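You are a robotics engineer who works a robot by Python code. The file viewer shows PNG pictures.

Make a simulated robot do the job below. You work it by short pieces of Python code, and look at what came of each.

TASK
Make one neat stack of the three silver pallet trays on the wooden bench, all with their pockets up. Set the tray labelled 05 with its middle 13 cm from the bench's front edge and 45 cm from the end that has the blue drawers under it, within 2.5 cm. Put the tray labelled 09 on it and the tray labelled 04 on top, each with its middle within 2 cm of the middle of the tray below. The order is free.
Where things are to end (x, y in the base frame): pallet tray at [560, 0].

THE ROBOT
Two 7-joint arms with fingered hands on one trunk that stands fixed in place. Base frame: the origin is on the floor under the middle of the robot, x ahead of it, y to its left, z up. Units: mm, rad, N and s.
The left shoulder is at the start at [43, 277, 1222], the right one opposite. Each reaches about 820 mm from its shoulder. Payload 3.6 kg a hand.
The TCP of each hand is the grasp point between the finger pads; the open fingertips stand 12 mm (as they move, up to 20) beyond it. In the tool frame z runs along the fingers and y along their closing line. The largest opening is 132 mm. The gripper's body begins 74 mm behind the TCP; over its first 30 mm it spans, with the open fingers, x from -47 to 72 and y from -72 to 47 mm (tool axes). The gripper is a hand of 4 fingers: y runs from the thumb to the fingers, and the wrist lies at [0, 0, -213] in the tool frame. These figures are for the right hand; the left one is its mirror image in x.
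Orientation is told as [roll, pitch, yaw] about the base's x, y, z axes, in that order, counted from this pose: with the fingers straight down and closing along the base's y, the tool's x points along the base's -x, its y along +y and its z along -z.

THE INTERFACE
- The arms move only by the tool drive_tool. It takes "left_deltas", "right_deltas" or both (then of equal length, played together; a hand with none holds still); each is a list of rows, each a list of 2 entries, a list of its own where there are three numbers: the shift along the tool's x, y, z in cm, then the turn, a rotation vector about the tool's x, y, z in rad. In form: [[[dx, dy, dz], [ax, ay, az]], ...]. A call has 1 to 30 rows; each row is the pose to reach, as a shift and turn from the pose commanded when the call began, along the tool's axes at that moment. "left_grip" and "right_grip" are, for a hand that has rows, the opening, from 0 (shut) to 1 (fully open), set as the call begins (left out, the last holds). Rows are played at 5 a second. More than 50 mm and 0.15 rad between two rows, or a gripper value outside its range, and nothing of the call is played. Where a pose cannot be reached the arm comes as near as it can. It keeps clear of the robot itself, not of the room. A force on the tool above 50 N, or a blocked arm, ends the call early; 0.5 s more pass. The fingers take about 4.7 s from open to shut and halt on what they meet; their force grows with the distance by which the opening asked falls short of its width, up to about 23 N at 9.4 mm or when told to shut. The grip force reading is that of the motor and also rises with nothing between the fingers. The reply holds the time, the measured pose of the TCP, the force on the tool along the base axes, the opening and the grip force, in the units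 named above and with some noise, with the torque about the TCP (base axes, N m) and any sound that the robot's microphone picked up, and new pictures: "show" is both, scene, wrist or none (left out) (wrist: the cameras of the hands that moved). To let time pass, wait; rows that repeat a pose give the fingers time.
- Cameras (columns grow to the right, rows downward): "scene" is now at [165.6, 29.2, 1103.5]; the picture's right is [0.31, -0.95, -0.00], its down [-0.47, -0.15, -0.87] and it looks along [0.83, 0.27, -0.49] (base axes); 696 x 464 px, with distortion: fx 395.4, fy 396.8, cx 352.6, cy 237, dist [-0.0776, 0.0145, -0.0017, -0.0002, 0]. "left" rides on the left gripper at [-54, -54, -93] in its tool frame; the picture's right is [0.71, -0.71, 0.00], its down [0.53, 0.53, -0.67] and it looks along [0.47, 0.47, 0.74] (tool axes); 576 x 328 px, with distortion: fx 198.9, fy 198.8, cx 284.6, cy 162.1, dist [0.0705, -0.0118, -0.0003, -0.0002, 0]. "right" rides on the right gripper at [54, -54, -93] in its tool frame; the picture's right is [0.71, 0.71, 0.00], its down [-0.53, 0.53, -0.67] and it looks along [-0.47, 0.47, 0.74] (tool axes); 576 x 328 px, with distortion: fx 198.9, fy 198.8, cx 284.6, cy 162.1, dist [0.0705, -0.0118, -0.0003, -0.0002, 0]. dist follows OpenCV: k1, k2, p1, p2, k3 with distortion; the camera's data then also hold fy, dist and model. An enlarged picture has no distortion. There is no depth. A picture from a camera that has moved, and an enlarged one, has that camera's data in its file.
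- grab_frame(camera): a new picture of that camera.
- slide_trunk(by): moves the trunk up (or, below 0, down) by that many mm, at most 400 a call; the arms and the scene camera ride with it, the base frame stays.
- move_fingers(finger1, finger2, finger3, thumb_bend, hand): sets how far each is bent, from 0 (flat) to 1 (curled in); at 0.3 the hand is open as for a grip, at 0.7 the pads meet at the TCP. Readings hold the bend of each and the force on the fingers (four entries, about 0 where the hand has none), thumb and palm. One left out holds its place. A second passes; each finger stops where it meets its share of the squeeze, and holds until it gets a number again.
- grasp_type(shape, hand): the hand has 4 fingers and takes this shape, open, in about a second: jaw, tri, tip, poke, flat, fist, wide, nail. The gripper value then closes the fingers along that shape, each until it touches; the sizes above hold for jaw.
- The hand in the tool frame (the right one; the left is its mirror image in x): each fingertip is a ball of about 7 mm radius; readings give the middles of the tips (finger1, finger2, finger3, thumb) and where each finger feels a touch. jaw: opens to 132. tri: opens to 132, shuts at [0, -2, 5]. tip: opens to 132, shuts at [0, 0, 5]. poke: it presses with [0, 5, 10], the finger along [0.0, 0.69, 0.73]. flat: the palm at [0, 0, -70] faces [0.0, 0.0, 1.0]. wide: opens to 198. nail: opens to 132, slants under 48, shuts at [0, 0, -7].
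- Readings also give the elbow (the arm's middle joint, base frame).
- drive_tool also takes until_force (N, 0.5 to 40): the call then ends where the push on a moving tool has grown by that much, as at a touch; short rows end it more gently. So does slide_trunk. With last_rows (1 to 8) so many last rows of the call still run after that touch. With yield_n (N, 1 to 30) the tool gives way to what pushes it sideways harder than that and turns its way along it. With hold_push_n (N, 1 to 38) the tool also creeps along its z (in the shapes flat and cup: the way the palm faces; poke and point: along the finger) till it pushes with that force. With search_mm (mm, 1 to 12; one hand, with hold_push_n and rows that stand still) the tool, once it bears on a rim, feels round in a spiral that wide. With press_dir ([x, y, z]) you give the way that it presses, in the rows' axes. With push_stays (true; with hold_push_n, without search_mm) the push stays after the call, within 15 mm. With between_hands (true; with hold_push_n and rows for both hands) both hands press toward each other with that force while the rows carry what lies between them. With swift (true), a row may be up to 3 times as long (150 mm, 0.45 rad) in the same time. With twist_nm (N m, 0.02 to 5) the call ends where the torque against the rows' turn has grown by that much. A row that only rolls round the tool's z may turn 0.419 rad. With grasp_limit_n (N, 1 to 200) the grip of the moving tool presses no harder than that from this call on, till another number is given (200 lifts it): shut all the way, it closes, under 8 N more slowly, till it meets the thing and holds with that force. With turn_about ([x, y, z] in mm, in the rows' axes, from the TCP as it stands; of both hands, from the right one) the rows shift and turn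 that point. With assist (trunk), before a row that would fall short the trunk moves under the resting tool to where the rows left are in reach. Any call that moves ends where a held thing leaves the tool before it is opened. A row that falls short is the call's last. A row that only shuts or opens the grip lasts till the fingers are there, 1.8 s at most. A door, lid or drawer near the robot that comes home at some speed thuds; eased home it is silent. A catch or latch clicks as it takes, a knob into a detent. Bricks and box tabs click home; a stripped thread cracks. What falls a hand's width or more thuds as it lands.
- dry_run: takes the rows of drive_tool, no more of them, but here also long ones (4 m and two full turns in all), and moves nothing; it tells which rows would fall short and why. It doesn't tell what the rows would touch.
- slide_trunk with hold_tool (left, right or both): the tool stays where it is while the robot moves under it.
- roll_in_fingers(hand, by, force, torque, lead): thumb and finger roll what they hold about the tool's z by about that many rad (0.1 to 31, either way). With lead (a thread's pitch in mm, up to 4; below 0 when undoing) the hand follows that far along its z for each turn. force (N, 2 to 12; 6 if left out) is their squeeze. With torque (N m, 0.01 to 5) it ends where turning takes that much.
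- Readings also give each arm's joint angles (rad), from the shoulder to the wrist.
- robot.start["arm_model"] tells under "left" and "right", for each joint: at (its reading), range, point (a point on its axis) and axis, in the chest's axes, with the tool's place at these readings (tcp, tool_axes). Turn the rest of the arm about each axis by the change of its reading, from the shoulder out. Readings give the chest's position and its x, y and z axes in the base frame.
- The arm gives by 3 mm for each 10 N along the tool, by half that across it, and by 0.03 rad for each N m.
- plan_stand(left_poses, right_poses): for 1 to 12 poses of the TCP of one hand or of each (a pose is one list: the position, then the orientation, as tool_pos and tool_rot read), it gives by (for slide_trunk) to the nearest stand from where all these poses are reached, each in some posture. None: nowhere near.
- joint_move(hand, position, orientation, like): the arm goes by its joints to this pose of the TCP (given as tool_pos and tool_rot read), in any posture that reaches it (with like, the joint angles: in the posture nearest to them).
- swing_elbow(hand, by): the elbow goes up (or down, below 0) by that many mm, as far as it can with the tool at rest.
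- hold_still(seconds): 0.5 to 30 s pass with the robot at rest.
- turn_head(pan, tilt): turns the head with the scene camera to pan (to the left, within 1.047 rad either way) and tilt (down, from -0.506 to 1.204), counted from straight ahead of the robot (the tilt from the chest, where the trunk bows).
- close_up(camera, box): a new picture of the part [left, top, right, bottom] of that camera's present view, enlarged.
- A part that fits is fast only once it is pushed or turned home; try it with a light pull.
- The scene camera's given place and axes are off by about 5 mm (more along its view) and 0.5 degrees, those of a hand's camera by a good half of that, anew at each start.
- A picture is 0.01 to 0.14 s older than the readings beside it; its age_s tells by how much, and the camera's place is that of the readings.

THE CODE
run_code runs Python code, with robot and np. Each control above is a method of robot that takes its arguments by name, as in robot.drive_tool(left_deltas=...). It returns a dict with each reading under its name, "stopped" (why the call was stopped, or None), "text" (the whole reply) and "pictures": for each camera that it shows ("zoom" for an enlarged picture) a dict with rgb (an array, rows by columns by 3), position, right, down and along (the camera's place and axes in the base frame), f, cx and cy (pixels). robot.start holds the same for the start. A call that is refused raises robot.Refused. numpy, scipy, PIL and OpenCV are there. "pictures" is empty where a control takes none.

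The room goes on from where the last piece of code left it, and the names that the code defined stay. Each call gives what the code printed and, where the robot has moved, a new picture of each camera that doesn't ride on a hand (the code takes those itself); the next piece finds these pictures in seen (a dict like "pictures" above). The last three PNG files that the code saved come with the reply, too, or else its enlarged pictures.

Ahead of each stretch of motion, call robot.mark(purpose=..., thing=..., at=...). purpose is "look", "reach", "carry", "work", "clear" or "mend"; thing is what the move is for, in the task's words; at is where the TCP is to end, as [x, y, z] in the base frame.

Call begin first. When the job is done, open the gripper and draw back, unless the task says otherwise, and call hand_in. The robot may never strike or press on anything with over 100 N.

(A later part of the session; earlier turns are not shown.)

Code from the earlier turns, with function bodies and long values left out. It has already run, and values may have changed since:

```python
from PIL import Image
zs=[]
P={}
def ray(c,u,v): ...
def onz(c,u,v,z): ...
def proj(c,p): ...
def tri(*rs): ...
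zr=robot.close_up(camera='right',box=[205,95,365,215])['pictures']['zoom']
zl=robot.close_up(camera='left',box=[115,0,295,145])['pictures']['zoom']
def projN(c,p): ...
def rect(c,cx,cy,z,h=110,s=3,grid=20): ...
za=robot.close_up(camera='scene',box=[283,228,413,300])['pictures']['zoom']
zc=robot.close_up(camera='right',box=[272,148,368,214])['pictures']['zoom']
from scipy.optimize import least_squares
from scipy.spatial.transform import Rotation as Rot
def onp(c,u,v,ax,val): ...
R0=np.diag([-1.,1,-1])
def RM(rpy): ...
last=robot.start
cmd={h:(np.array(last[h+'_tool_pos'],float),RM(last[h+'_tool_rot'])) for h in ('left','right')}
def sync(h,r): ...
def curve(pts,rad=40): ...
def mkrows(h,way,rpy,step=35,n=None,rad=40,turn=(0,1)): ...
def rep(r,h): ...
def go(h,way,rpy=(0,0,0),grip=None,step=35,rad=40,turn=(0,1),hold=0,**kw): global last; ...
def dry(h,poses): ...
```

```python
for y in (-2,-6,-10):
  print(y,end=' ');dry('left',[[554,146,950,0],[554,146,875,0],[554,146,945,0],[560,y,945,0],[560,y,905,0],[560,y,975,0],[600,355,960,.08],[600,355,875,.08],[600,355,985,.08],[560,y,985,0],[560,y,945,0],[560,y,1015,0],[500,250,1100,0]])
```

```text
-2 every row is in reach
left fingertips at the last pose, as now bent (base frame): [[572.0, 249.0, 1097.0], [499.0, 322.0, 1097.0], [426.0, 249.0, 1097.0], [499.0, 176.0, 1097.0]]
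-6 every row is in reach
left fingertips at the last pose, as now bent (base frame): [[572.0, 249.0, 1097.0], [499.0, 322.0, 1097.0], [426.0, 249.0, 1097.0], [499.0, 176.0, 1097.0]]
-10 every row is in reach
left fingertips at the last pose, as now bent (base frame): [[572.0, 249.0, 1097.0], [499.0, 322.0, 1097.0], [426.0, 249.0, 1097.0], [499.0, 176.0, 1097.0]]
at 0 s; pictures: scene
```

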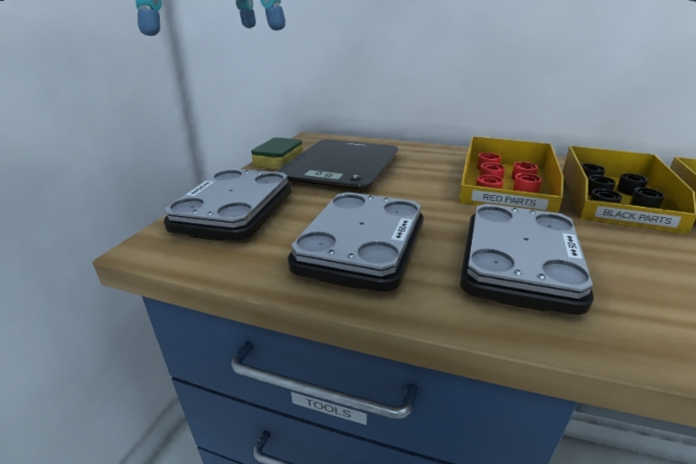

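```python
robot.mark(purpose='reach',thing='tray labelled 05',at=[574,-35,876])
r=robot.grasp_type(shape='wide',hand='right'); rep(r,'right')
r=go('right',[[574,-35,985],[574,-35,925]],(0,0,-0.006),grip=0.94,step=40,rad=60,show='both')
W1=r['pictures']['right']; S1=r['pictures']['scene']
W1=robot.grab_frame(camera='right')['pictures']['right']
def big(c,n,k=2):
    im=Image.fromarray(c['rgb']); im.resize((im.width*k,im.height*k),Image.LANCZOS).save(n)
big(W1,'a.png')
Image.fromarray(rect(W1,574,-35,891.5)).save('b.png')
z=robot.close_up(camera='scene',box=[390,60,690,330])['pictures']['zoom']; big(z,'c.png')
```

```text
t 0.9 stopped: None
   right_tool_pos [398.8, -127.6, 1120.9]
   right_tool_rot [0.0, 0.003, 0.002]
   right_force [0.3, -0.4, 1.2]
   right_torque [0.0, -0.02, 0.04]
   right_opening 195.5
   right_grip_force 0.1
   right_shape wide
   right_bend [0.0, 0.0, 0.0, 0.02]
   right_finger forces [0.0, 0.1, 0.0, 0.0, 0.0, 0.0]
   right_fingertips [[102.2, 0.1, -14.8], [-0.3, 102.0, -14.4], [-101.5, -0.3, -14.9], [-0.3, -104.0, -18.1]]
   right_elbow [334.7, -388.9, 1230.4]
t 4.3 stopped: None
   right_tool_pos [573.5, -34.9, 927.3]
   right_tool_rot [0.004, 0.001, -0.007]
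   right_force [0.7, -0.1, 0.3]
   right_torque [0.0, 0.01, 0.01]
   right_opening 186.3
   right_grip_force 0.1
   right_shape wide
   right_bend [0.0, 0.0, 0.0, 0.04]
   right_finger forces [0.0, 0.1, 0.0, 0.1, 0.1, 0.0]
   right_fingertips [[98.6, -0.5, -11.8], [-0.4, 98.8, -12.1], [-98.7, -0.3, -12.1], [0.1, -101.2, -14.0]]
   right_elbow [344.8, -212.4, 1173.3]
at 4 s; pictures: scene, a.png, b.png, c.png
```

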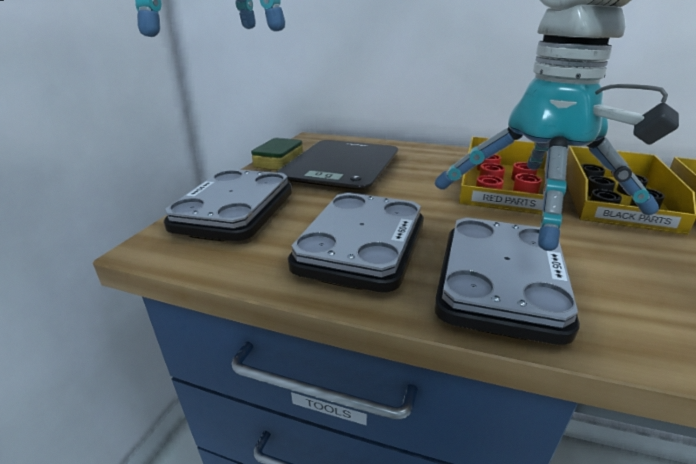

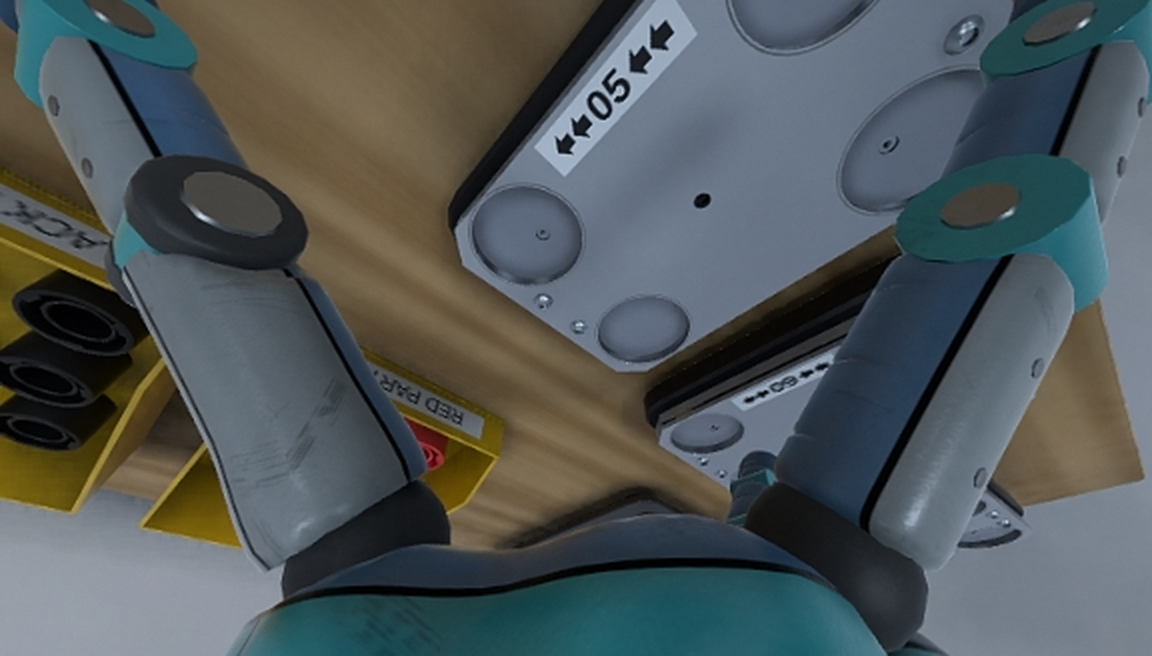

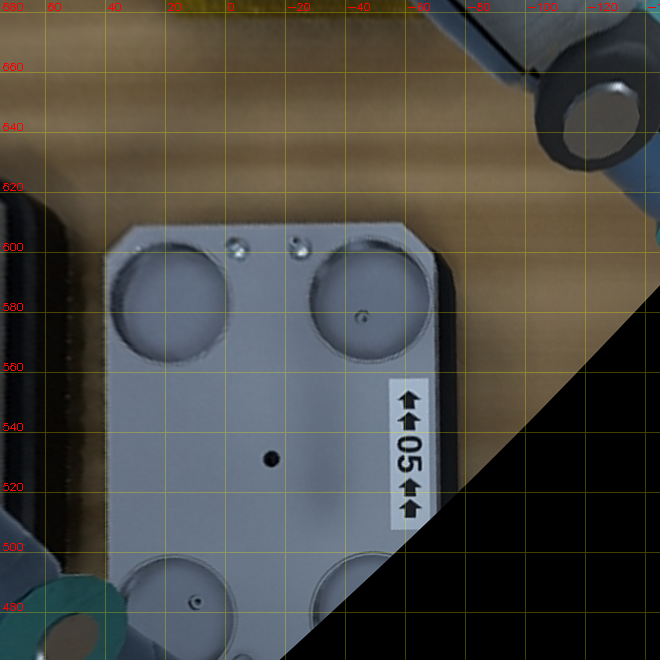

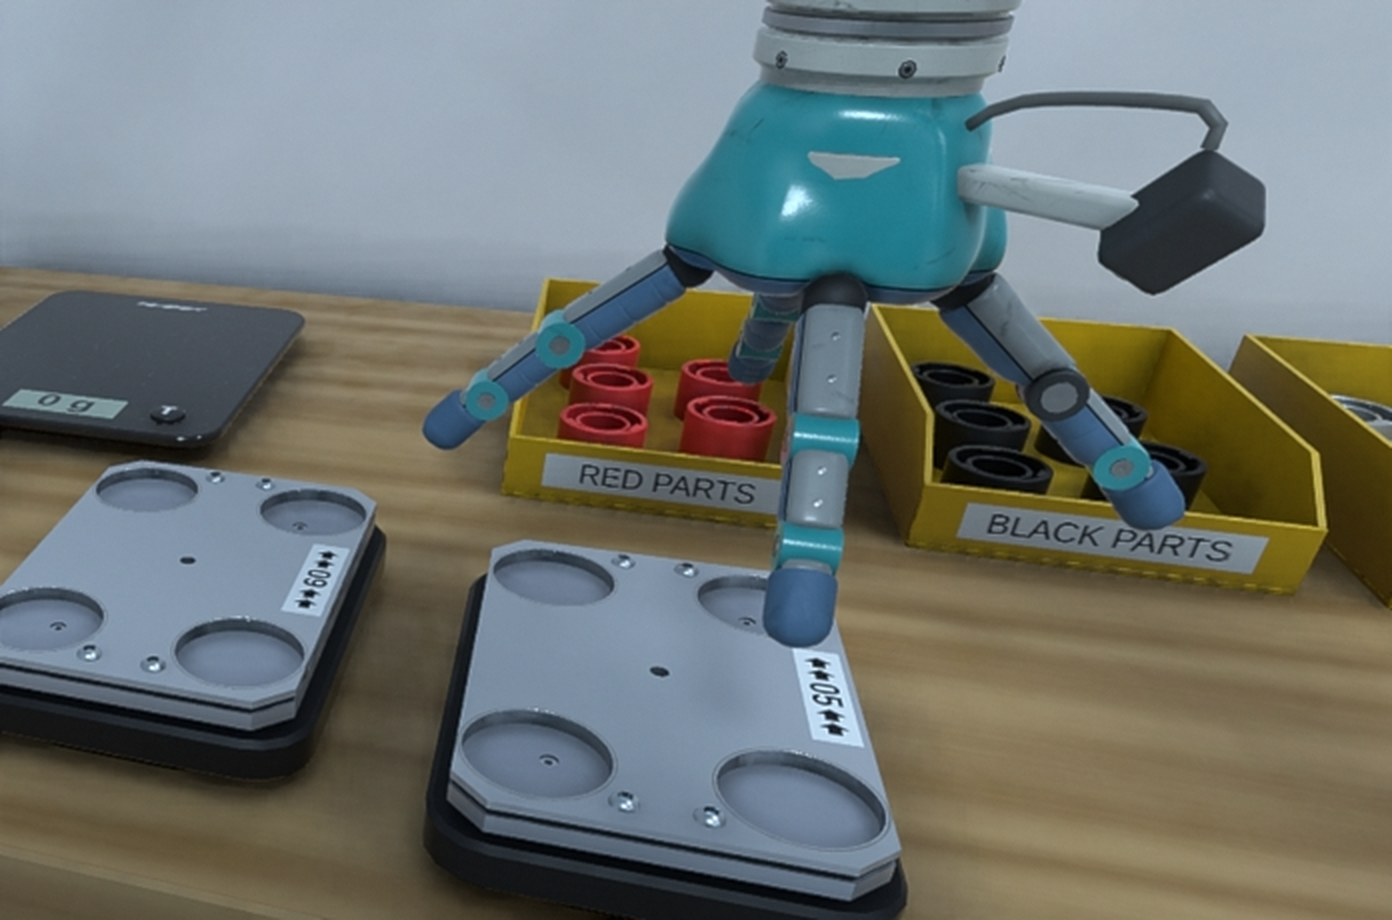

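```python
z05=z
def r2px(c,cx,cy,zz,pts,off=0,h=110,s=3):
    return [proj(c,[cx+h-v/s,cy+h-(u-off)/s,zz]) for u,v in pts]
def model(a,b,c): return np.array([[a,b-c],[a,-b+c],[a-c,-b],[-a+c,-b],[-a,-b+c],[-a,b-c],[-a+c,b],[a-c,b],[0,0]])
OB=[('scene',zs[2],0,range(9),r2px(zs[2],574,-36,890,[(195,74),(471,74),(503,107),(499,531),(465,564),(192,563),(159,530),(162,106),(331,319)])),
('right',zr,0,range(9),r2px(zr,574,-36,890,[(850,87),(1122,88),(1155,120),(1155,535),(1122,568),(848,567),(815,534),(817,120),(985,326)],660)),
('scene',zs[1],1,range(9),r2px(zs[1],554,145,890,[(191,77),(464,78),(497,111),(496,533),(463,565),(190,565),(157,532),(158,111),(326.5,322)])),
('right',zr,1,range(9),r2px(zr,554,145,890,[(847,87),(1120,88),(1153,121),(1153,537),(1120,569),(846,568),(813,535),(814,120),(984,327)],660)),
('scene',zs[0],2,[1,2,3,4,5,6,8],r2px(zs[0],600,354,888,[(453,77),(490,108),(528,532),(498,567),(225,594),(189,562),(338.5,335.5)])),
('left',zl,2,[0,6,5,4,3,8],r2px(zl,600,354,888,[(827,102),(834,555),(870,585),(1144,561),(1174,525),(985.5,332)],660)),
('right',W1,3,[0,1,2,7,8],r2px(W1,574,-35,891.5,[(136,225),(402,222),(434,254),(105,258),(271.5,459)])),
('scene',z05,3,[8,7,0,6,5,4,3],np.array([(659,671),(492,548),(524,540),(447,772),(487,805),(857,874),(899,850)])/2)]
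CI={'scene':0,'right':1,'left':2}
def corr(c,e):
    A=np.array([c['right'],c['down'],c['along']]).T
    B=A@Rot.from_rotvec(e[3:]).as_matrix(); d=dict(c)
    d.update(position=c['position']+A@e[:3],right=B[:,0],down=B[:,1],along=B[:,2]); return d
def place(M,t): 
    c,s=np.cos(t[2]),np.sin(t[2]); return M@np.array([[c,s],[-s,c]])+t[:2]
def res(x):
    E=x[:18].reshape(3,6); T=x[22:].reshape(-1,3); M=model(*x[19:22]); out=[]
    for n,c,t,idx,px in OB:
        cc=corr(c,E[CI[n]]); Q=place(M,T[t])
        for i,(u,v) in zip(idx,px):
            o,d=ray(cc,u,v); out+=list(np.cross(np.r_[Q[i],x[18]]-o,d)/0.4)
    out+=list(E[0]/[3,3,5,.006,.006,.006])+list(E[1]/[2,2,3,.004,.004,.004])+list(E[2]/[2,2,3,.004,.004,.004])
    return np.array(out)
x0=np.r_[np.zeros(18),890,80,56,11,574,-35,0,554,146,0,600,355,.08,531,-15,0]
s=least_squares(res,x0); X=s.x; sd=np.sqrt(np.diag(np.linalg.inv(s.jac.T@s.jac)))
np.set_printoptions(suppress=True,precision=3)
print(s.cost,len(s.fun),X[:18].reshape(3,6),X[18:22],sd[18:22],X[22:].reshape(-1,3),sd[22:],sep='\n')
E=X[:18].reshape(3,6)
def C(n,c): return corr(c,E[CI[n]])
zz=robot.close_up(camera='scene',box=[150,130,610,360])['pictures']['zoom']
Image.fromarray(rect(C('scene',zz),570,170,X[18],h=280,s=2)).save('a.png')
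for uv in [(688,265),(560,343),(487,400),(445,428),(965,293),(1057,394),(1122,467),(1155,500)]:
    p=onp(C('scene',z05),uv[0]/2,uv[1]/2,0,568); print(round(p[1]+34.9,1),round(927.3-p[2],1))
```

```text
15.866972772626024
201
[[-1.102 -0.961  1.717 -0.005 -0.004  0.003]
 [-0.324  0.404  1.075 -0.001 -0.005 -0.   ]
 [ 1.268 -0.04   0.377  0.     0.001  0.002]]
[885.749  81.321  57.127  11.118]
[1.719 0.223 0.188 0.1  ]
[[580.524 -33.399  -0.004]
 [560.304 150.37   -0.003]
 [598.244 354.93    0.088]
 [533.322 -12.498   0.01 ]]
[1.607 1.529 0.002 1.581 1.546 0.003 1.694 1.811 0.003 1.558 1.496 0.003]
35.2 -76.7
67.4 -49.9
87.1 -29.0
99.3 -17.8
-37.5 -74.7
-67.8 -48.5
-89.9 -29.2
-100.8 -20.4
at 4 s; pictures: a.png
```

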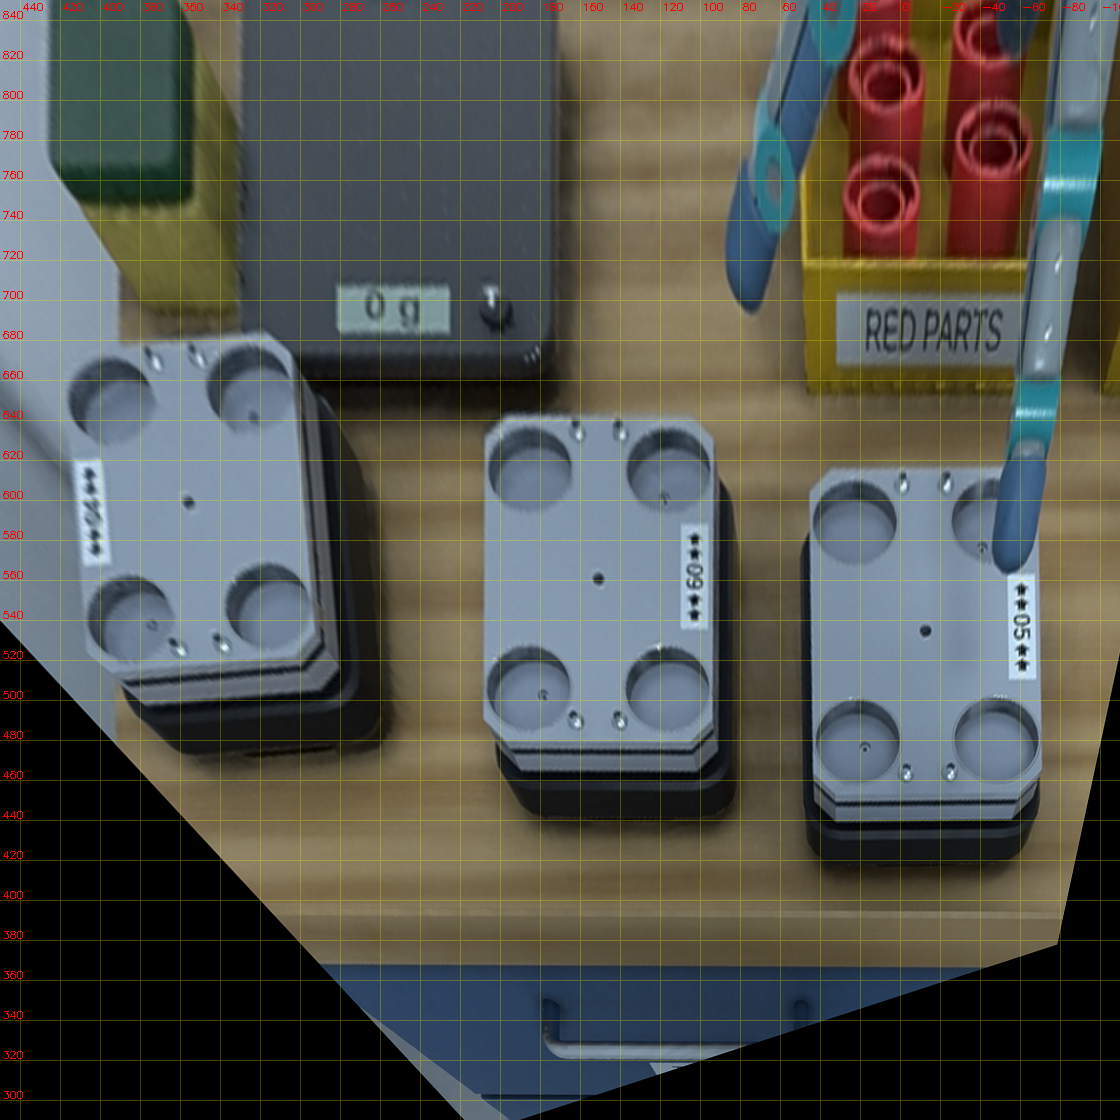

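```python
Rr=RM(last['right_tool_rot']); tips=np.array(last['right_tool_pos'])+np.array(last['right_fingertips'])@Rr.T
print([proj(C('scene',z05),t).round(1)*2 for t in tips])
FIX=[('scene',z05,tips[0],(799/2,611/2)),('scene',z05,tips[1],(445/2,428/2)),('scene',z05,tips[3],(1152/2,499/2)),('scene',z05,tips[2],(750/2,362/2))]
def res2(x):
    E=x[:18].reshape(3,6); out=list(res(x))
    for n,c,p,(u,v) in FIX:
        o,d=ray(corr(c,E[CI[n]]),u,v); out+=list(np.cross(p-o,d)/1.0)
    return np.array(out)
s=least_squares(res2,X); X=s.x; sd=np.sqrt(np.diag(np.linalg.inv(s.jac.T@s.jac))); E=X[:18].reshape(3,6)
print(s.cost,E,X[18:22],sd[18:22],X[22:].reshape(-1,3),sd[22:],sep='\n')
print('corner',tri(ray(C('scene',P['scene']),186/2,524/2),ray(C('left',zl),405,315),ray(C('right',W1),1143/2,478/2)))
A,Z=C('scene',za),C('right',zc)
print('base top outer',tri(ray(A,1180/2,643/2),ray(Z,680/2,76/2)),'bottom',tri(ray(A,1175/2,742/2),ray(Z,672/2,45/2)))
zt=X[18]-13.7
print(onz(Z,450/2,203/2,zt),onz(A,1340/2,375/2,zt),onz(A,700/2,593/2,zt))
```

```text
[array([795.8, 630.2]), array([447.4, 436. ]), array([746.8, 373.2]), array([1142.2,  514.8])]
22.115426541476825
[[-1.045  2.58   3.228 -0.005 -0.005  0.003]
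 [-0.142 -2.223  3.601 -0.001 -0.005 -0.   ]
 [ 1.073 -1.731  3.118  0.001  0.002  0.002]]
[881.873  81.372  57.157  11.127]
[0.79  0.216 0.18  0.1  ]
[[580.254 -33.394  -0.004]
 [560.005 150.44   -0.003]
 [598.035 355.181   0.088]
 [533.032 -12.492   0.01 ]]
[1.403 0.531 0.002 1.405 0.68  0.002 1.567 1.201 0.003 1.325 0.542 0.003]
corner (array([432.8, 449.7, 845.6]), [0.3, 1.0, 0.7])
base top outer (array([478.5,  93.1, 868.4]), [0.5, 0.5]) bottom (array([478.5,  93.1, 857.1]), [0.7, 0.7])
[541.907  87.378 868.173] [527.788  87.747 868.173] [472.032 137.394 868.173]
at 4 s; pictures: none, as the robot has not moved
```

```python
robot.mark(purpose='reach',thing='tray labelled 05',at=[533,-12.5,870])
r=robot.move_fingers(hand='right',finger2=0.19,thumb_bend=0.23); last=r; rep(r,'right')
W2=robot.grab_frame(camera='right')['pictures']['right']
Image.fromarray(rect(C('right',W2),533,-12,X[18])).save('b.png')
z=robot.close_up(camera='scene',box=[390,80,690,350])['pictures']['zoom']; big(z,'c.png')
```

```text
t 5.4 stopped: None
   right_tool_pos [573.5, -34.9, 927.3]
   right_tool_rot [0.004, 0.001, -0.007]
   right_force [0.3, -1.0, 0.7]
   right_mean force [-0.18, 0.05, -0.23]
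   right_torque [-0.02, -0.04, 0.02]
   right_opening 113.0
   right_grip_force 0.1
   right_shape fingers
   right_bend [0.0, 0.18, 0.0, 0.24]
   right_finger forces [0.0, 0.1, 0.1, 0.0, 0.1, 0.1]
   right_fingertips [[99.2, 0.6, -12.3], [-0.4, 83.8, -0.7], [-98.7, -0.1, -12.6], [0.4, -80.5, 1.9]]
   right_elbow [344.8, -212.4, 1173.3]
at 5 s; pictures: scene, b.png, c.png
```

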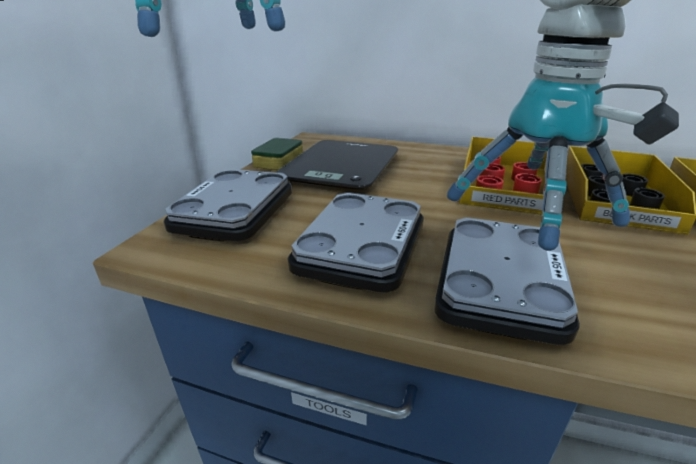

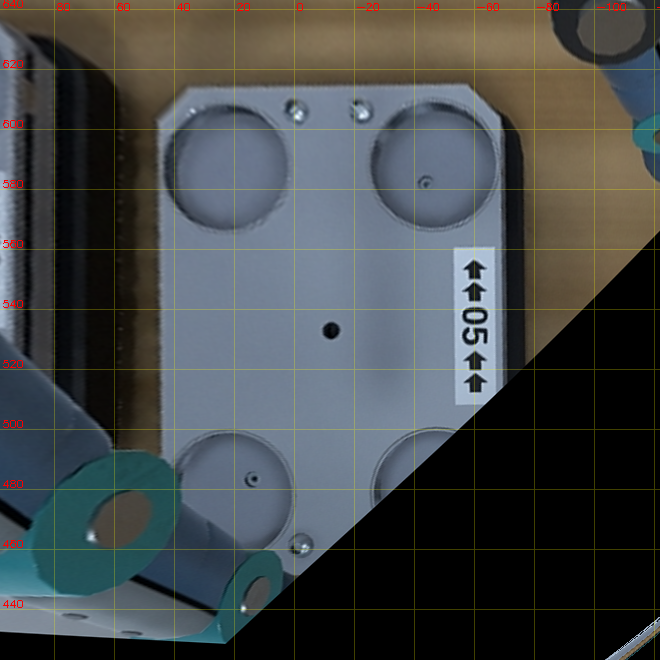

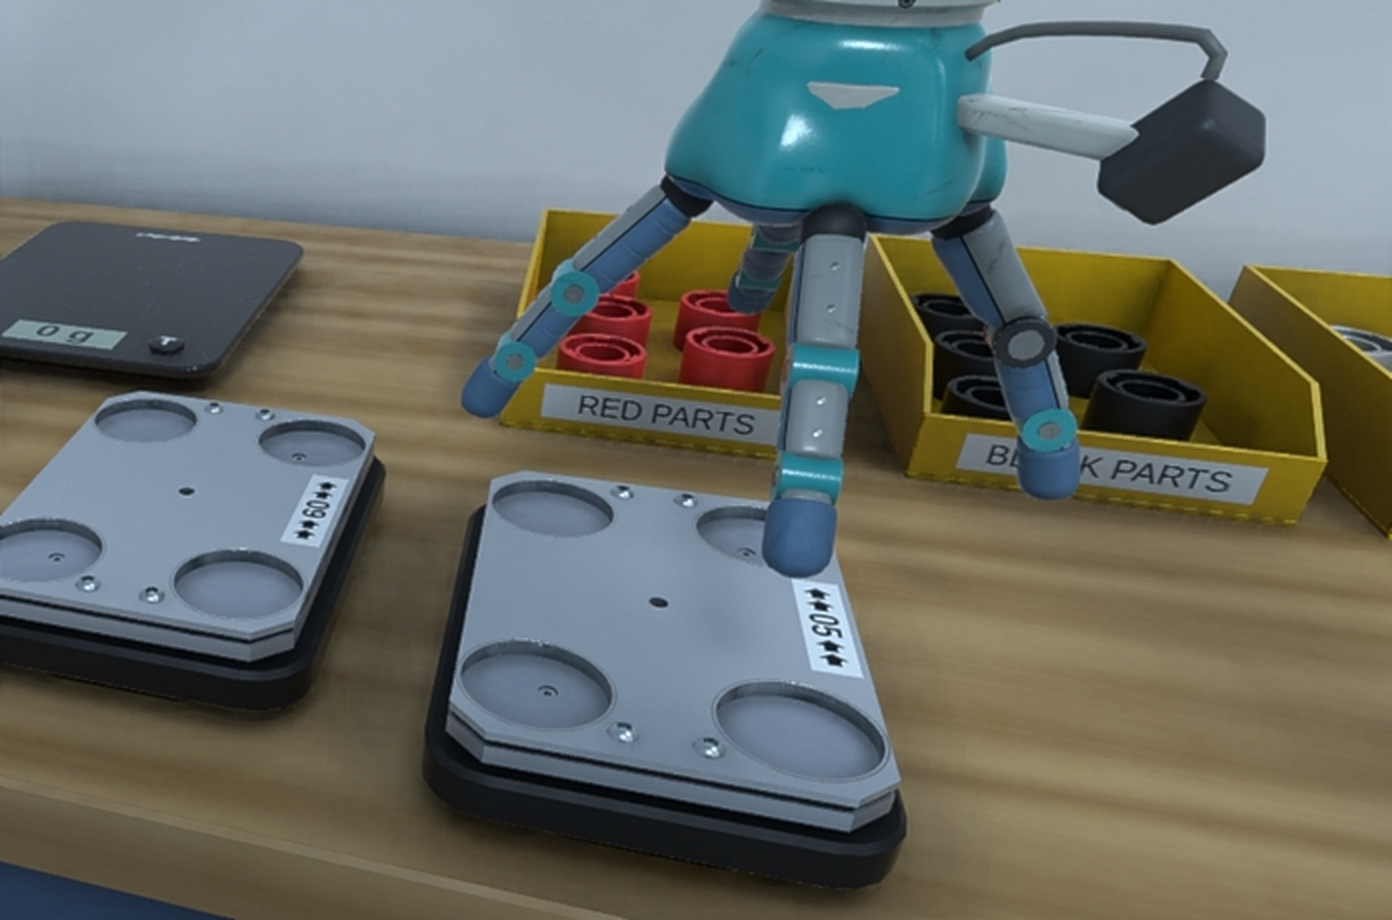

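```python
sync('right',last)
r=go('right',[[533,-12.5,912],[533,-12.5,869]],(0,0,0.010),step=15,rad=15,until_force=6)
def look(h,c,box,ztop=None):
    w=robot.grab_frame(camera=h)['pictures'][h]; big(w,'a.png')
    Image.fromarray(rect(C(h,w),c[0],c[1],ztop or X[18])).save('b.png')
    z=robot.close_up(camera='scene',box=box)['pictures']['zoom']; big(z,'c.png'); return w,z
W3,Z3=look('right',(533,-12),[390,190,630,360])
```

```text
t 9.4 stopped: None
   right_tool_pos [534.0, -13.8, 869.4]
   right_tool_rot [-0.004, -0.002, 0.007]
   right_force [-0.6, 0.1, 0.4]
   right_torque [0.0, 0.0, -0.04]
   right_opening 113.7
   right_grip_force 0.1
   right_shape fingers
   right_bend [0.0, 0.18, 0.0, 0.24]
   right_finger forces [0.0, 0.0, 0.0, 0.0, 0.0, 0.0]
   right_fingertips [[100.5, 0.1, -12.8], [-0.4, 83.8, -0.7], [-100.0, 0.0, -12.8], [0.4, -80.5, 1.9]]
   right_elbow [341.1, -221.3, 1138.3]
at 9 s; pictures: scene, a.png, b.png, c.png
```

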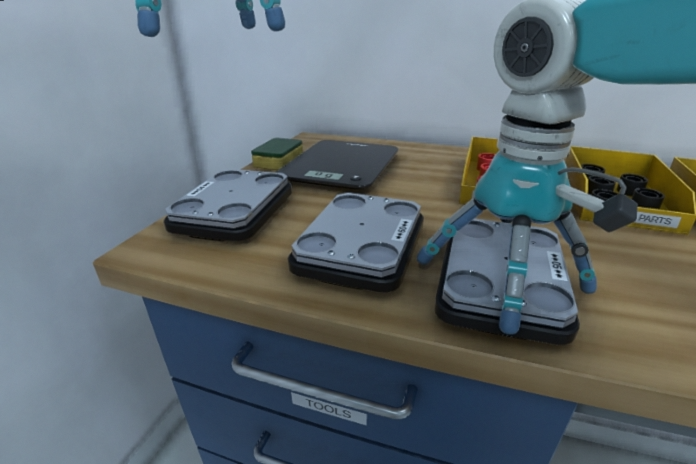

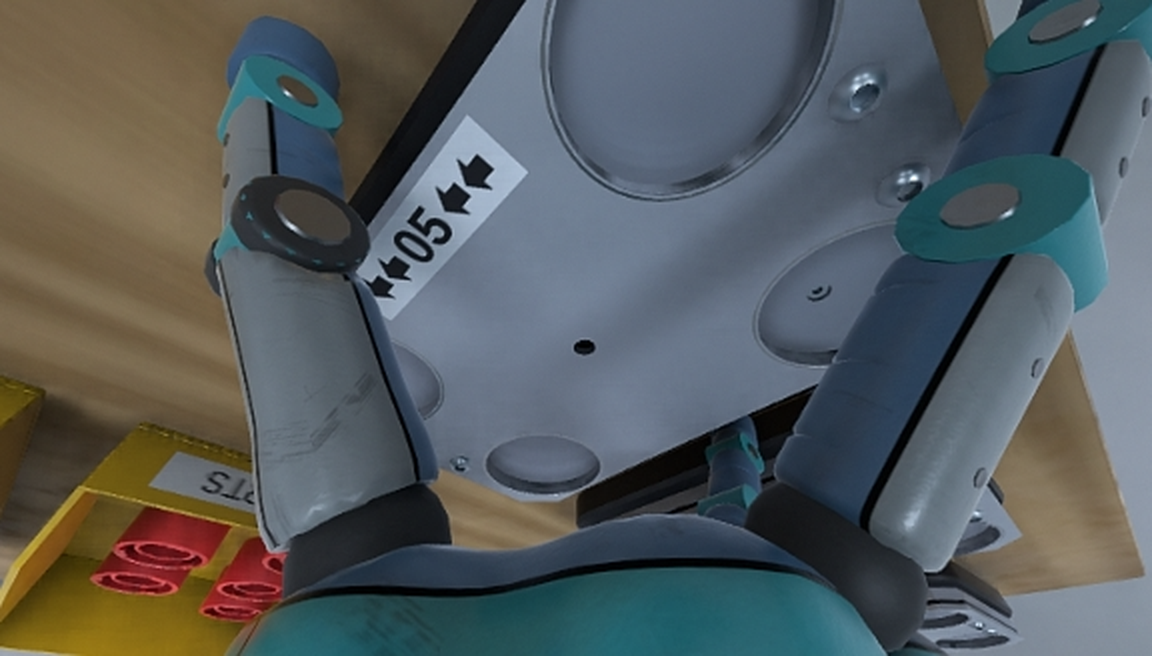

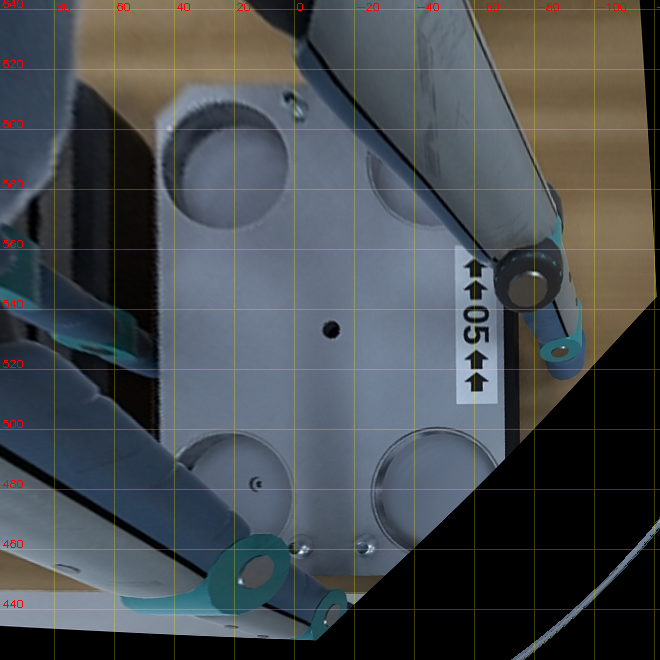

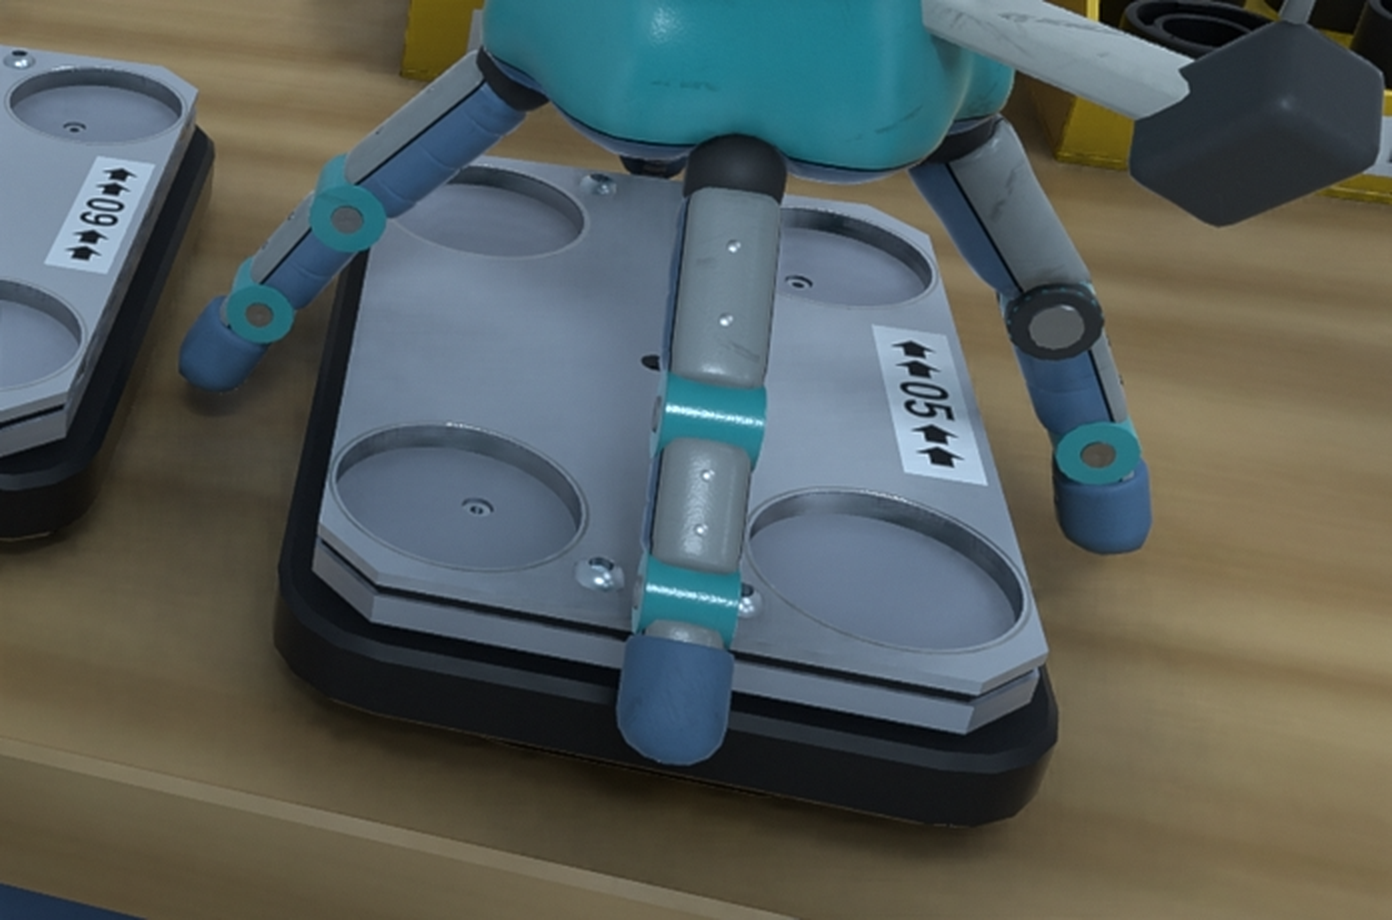

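```python
r=robot.move_fingers(hand='right',finger1=0.16,finger3=0.16,finger2=0.6,thumb_bend=0.6); last=r; print(r['text'])
W4,Z4=look('right',(533,-12),[390,190,630,360])
```

```text
time: 10.6
left_tool_pos: [515.8, 291.4, 1100.6]
left_tool_rot: [0.001, 0.003, 0.001]
left_force: [-0.3, -0.2, 0.4]
left_mean force: [0.1, -0.06, 0.05]
left_torque: [0.04, -0.03, 0.03]
left_opening: 132.1
left_grip_force: 0.0
left_shape: jaw
left_bend: [0.3, 0.3, 0.3, 0.3]
left_finger forces: [0.0, 0.1, 0.1, 0.0, 0.0, 0.1]
left_fingertips: [[-73.0, -0.6, 5.1], [0.5, 72.6, 4.8], [72.6, 0.3, 4.6], [-0.4, -73.2, 5.3]]
left_joint angles: [1.442, 1.037, -1.068, 1.485, -1.487, 1.763, -0.806]
left_elbow: [294.9, 465.6, 1253.6]
right_tool_pos: [535.2, -17.0, 871.7]
right_tool_rot: [-0.014, -0.003, 0.006]
right_force: [-0.6, -5.2, 5.5]
right_mean force: [-0.51, -2.41, 2.69]
right_torque: [-0.26, 0.02, 0.0]
right_opening: 96.6
right_grip_force: 20.4
right_shape: fingers
right_bend: [0.11, 0.29, 0.12, 0.3]
right_finger forces: [6.0, 10.0, 6.3, 0.0, 18.2, 0.1]
right_fingertips: [[91.4, -0.4, -5.2], [-0.2, 73.0, 4.8], [-89.2, 0.0, -4.3], [0.2, -62.9, 10.2]]
right_touch: [[80.6, -0.1, -14.0], [0.0, 68.2, -1.2], [-81.7, -0.5, -12.5], [0.5, -57.5, 0.4]]
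right_joint angles: [1.354, 0.143, -1.281, 0.817, 1.351, -1.412, -0.653]
right_elbow: [338.5, -222.6, 1141.6]
trunk travel left (down, up): [-481.0, 195.0]
chest position: [3.0, -1.4, 1205.0]
chest axes: [[0.9999, 0.0, -0.0139], [0.0, 1.0, 0.0003], [0.0139, -0.0003, 0.9999]]
head pan, tilt: [0.316, 0.515]
at 11 s; pictures: scene, a.png, b.png, c.png
```

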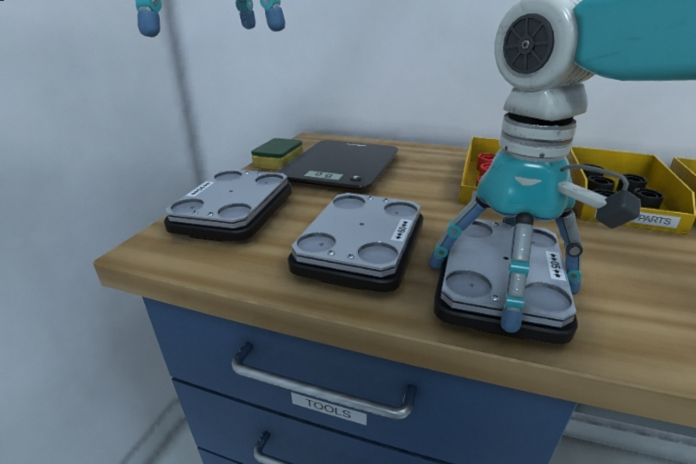

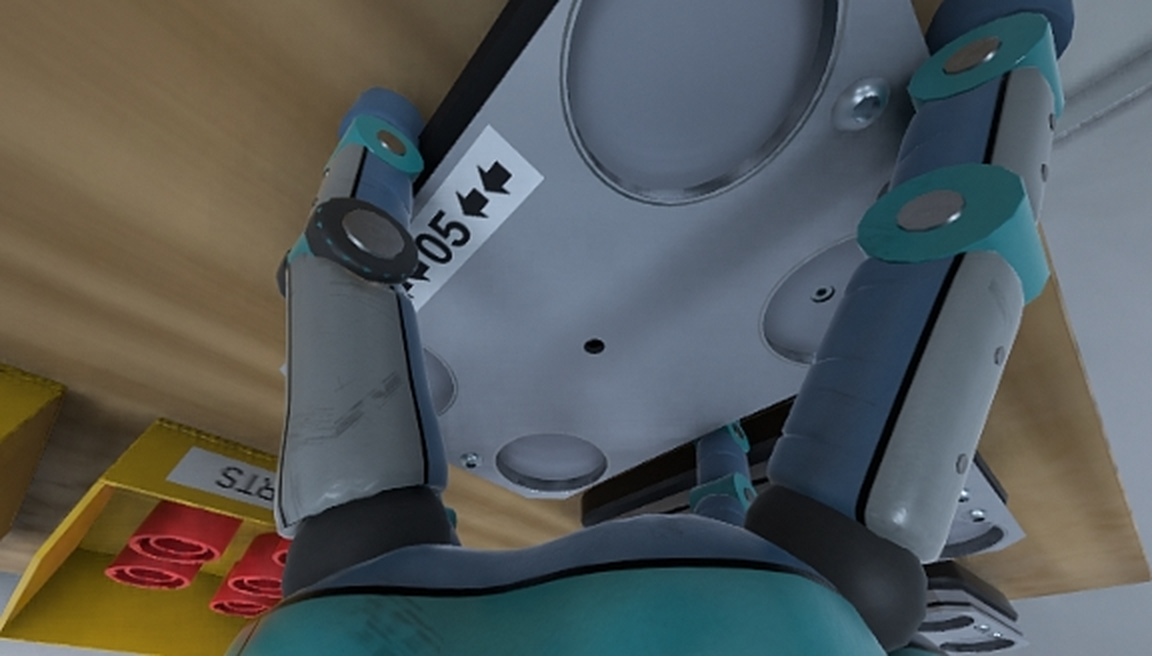

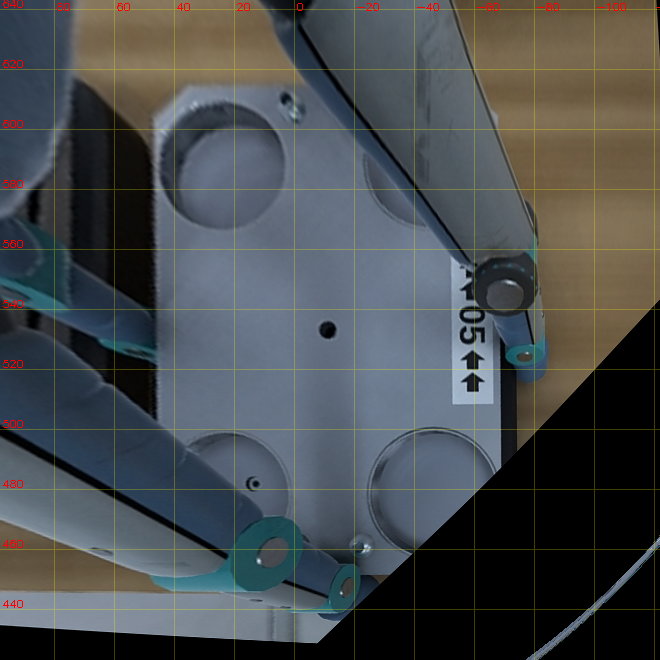

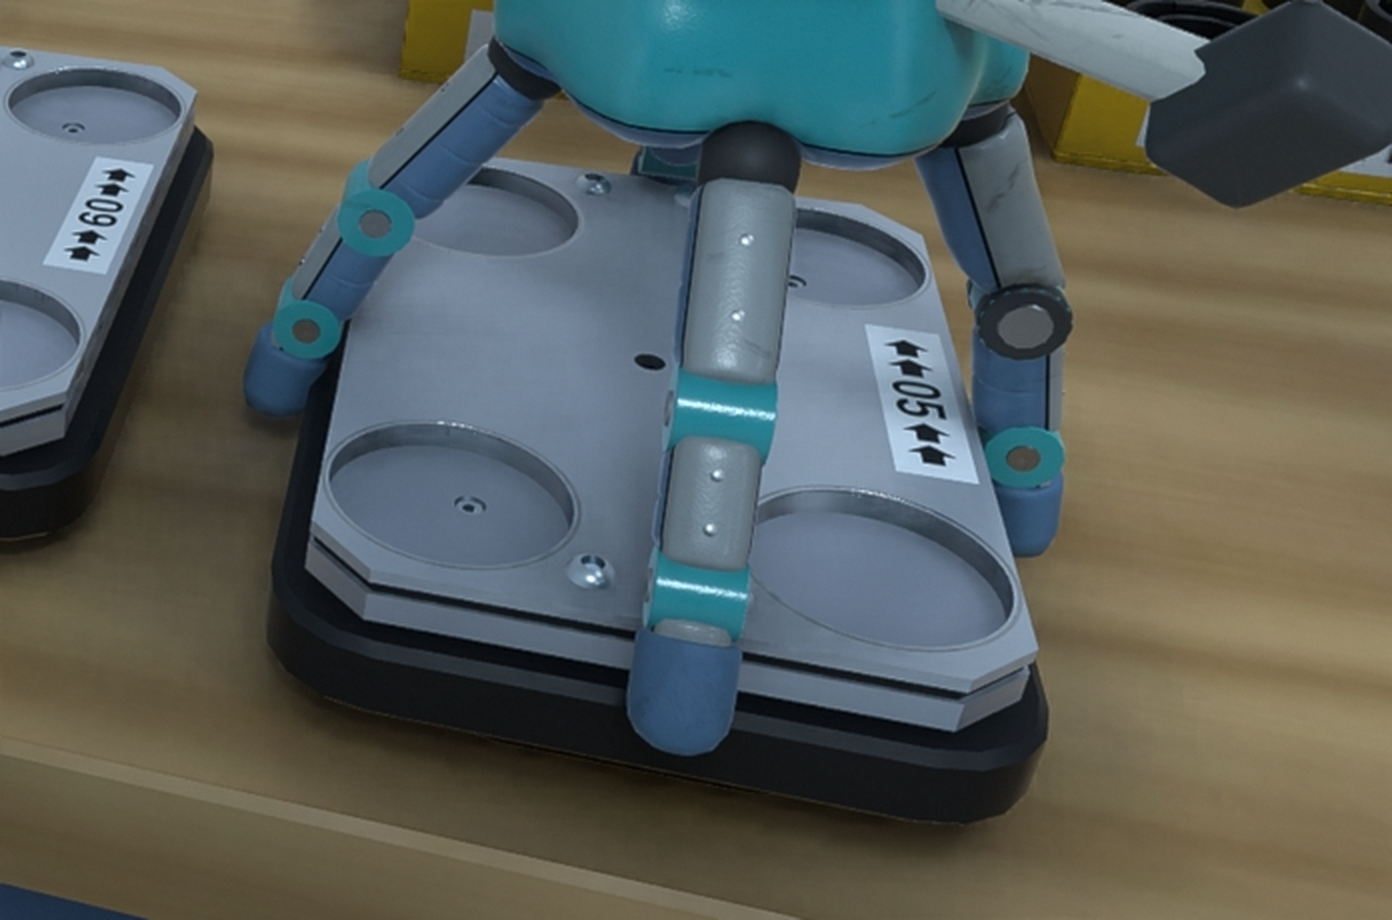

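```python
robot.mark(purpose='carry',thing='tray labelled 05',at=[562,-7,871])
cmd['right']=(np.array([534.0,-13.8,869.4]),RM([-0.004,-0.002,0.007]))
r=go('right',[[534,-13.8,888],[562,-7,888],[562,-7,881]],(-0.006,-0.002,-0.003),step=10,rad=9)
W5,Z5=look('right',(560,0),[390,170,630,340],X[18]+10)
```

```text
t 12.8 stopped: None
   right_tool_pos [561.7, -6.4, 885.6]
   right_tool_rot [0.003, -0.007, 0.002]
   right_force [-2.0, -1.8, 3.5]
   right_torque [0.32, 0.09, 0.1]
   right_opening 88.2
   right_grip_force 13.9
   right_shape fingers
   right_bend [0.16, 0.28, 0.17, 0.31]
   right_finger forces [3.1, 10.2, 2.2, 0.0, 11.2, 0.0]
   right_fingertips [[86.2, -0.2, -2.3], [0.0, 75.0, 4.8], [-86.1, 0.4, -2.1], [0.7, -54.4, 12.3]]
   right_touch [[80.6, -0.3, -0.8], [-0.1, 70.3, -0.5], [-80.7, 0.0, -0.1], [0.1, -50.7, 12.1]]
   right_elbow [329.7, -178.8, 1151.8]
at 13 s; pictures: scene, a.png, b.png, c.png
```

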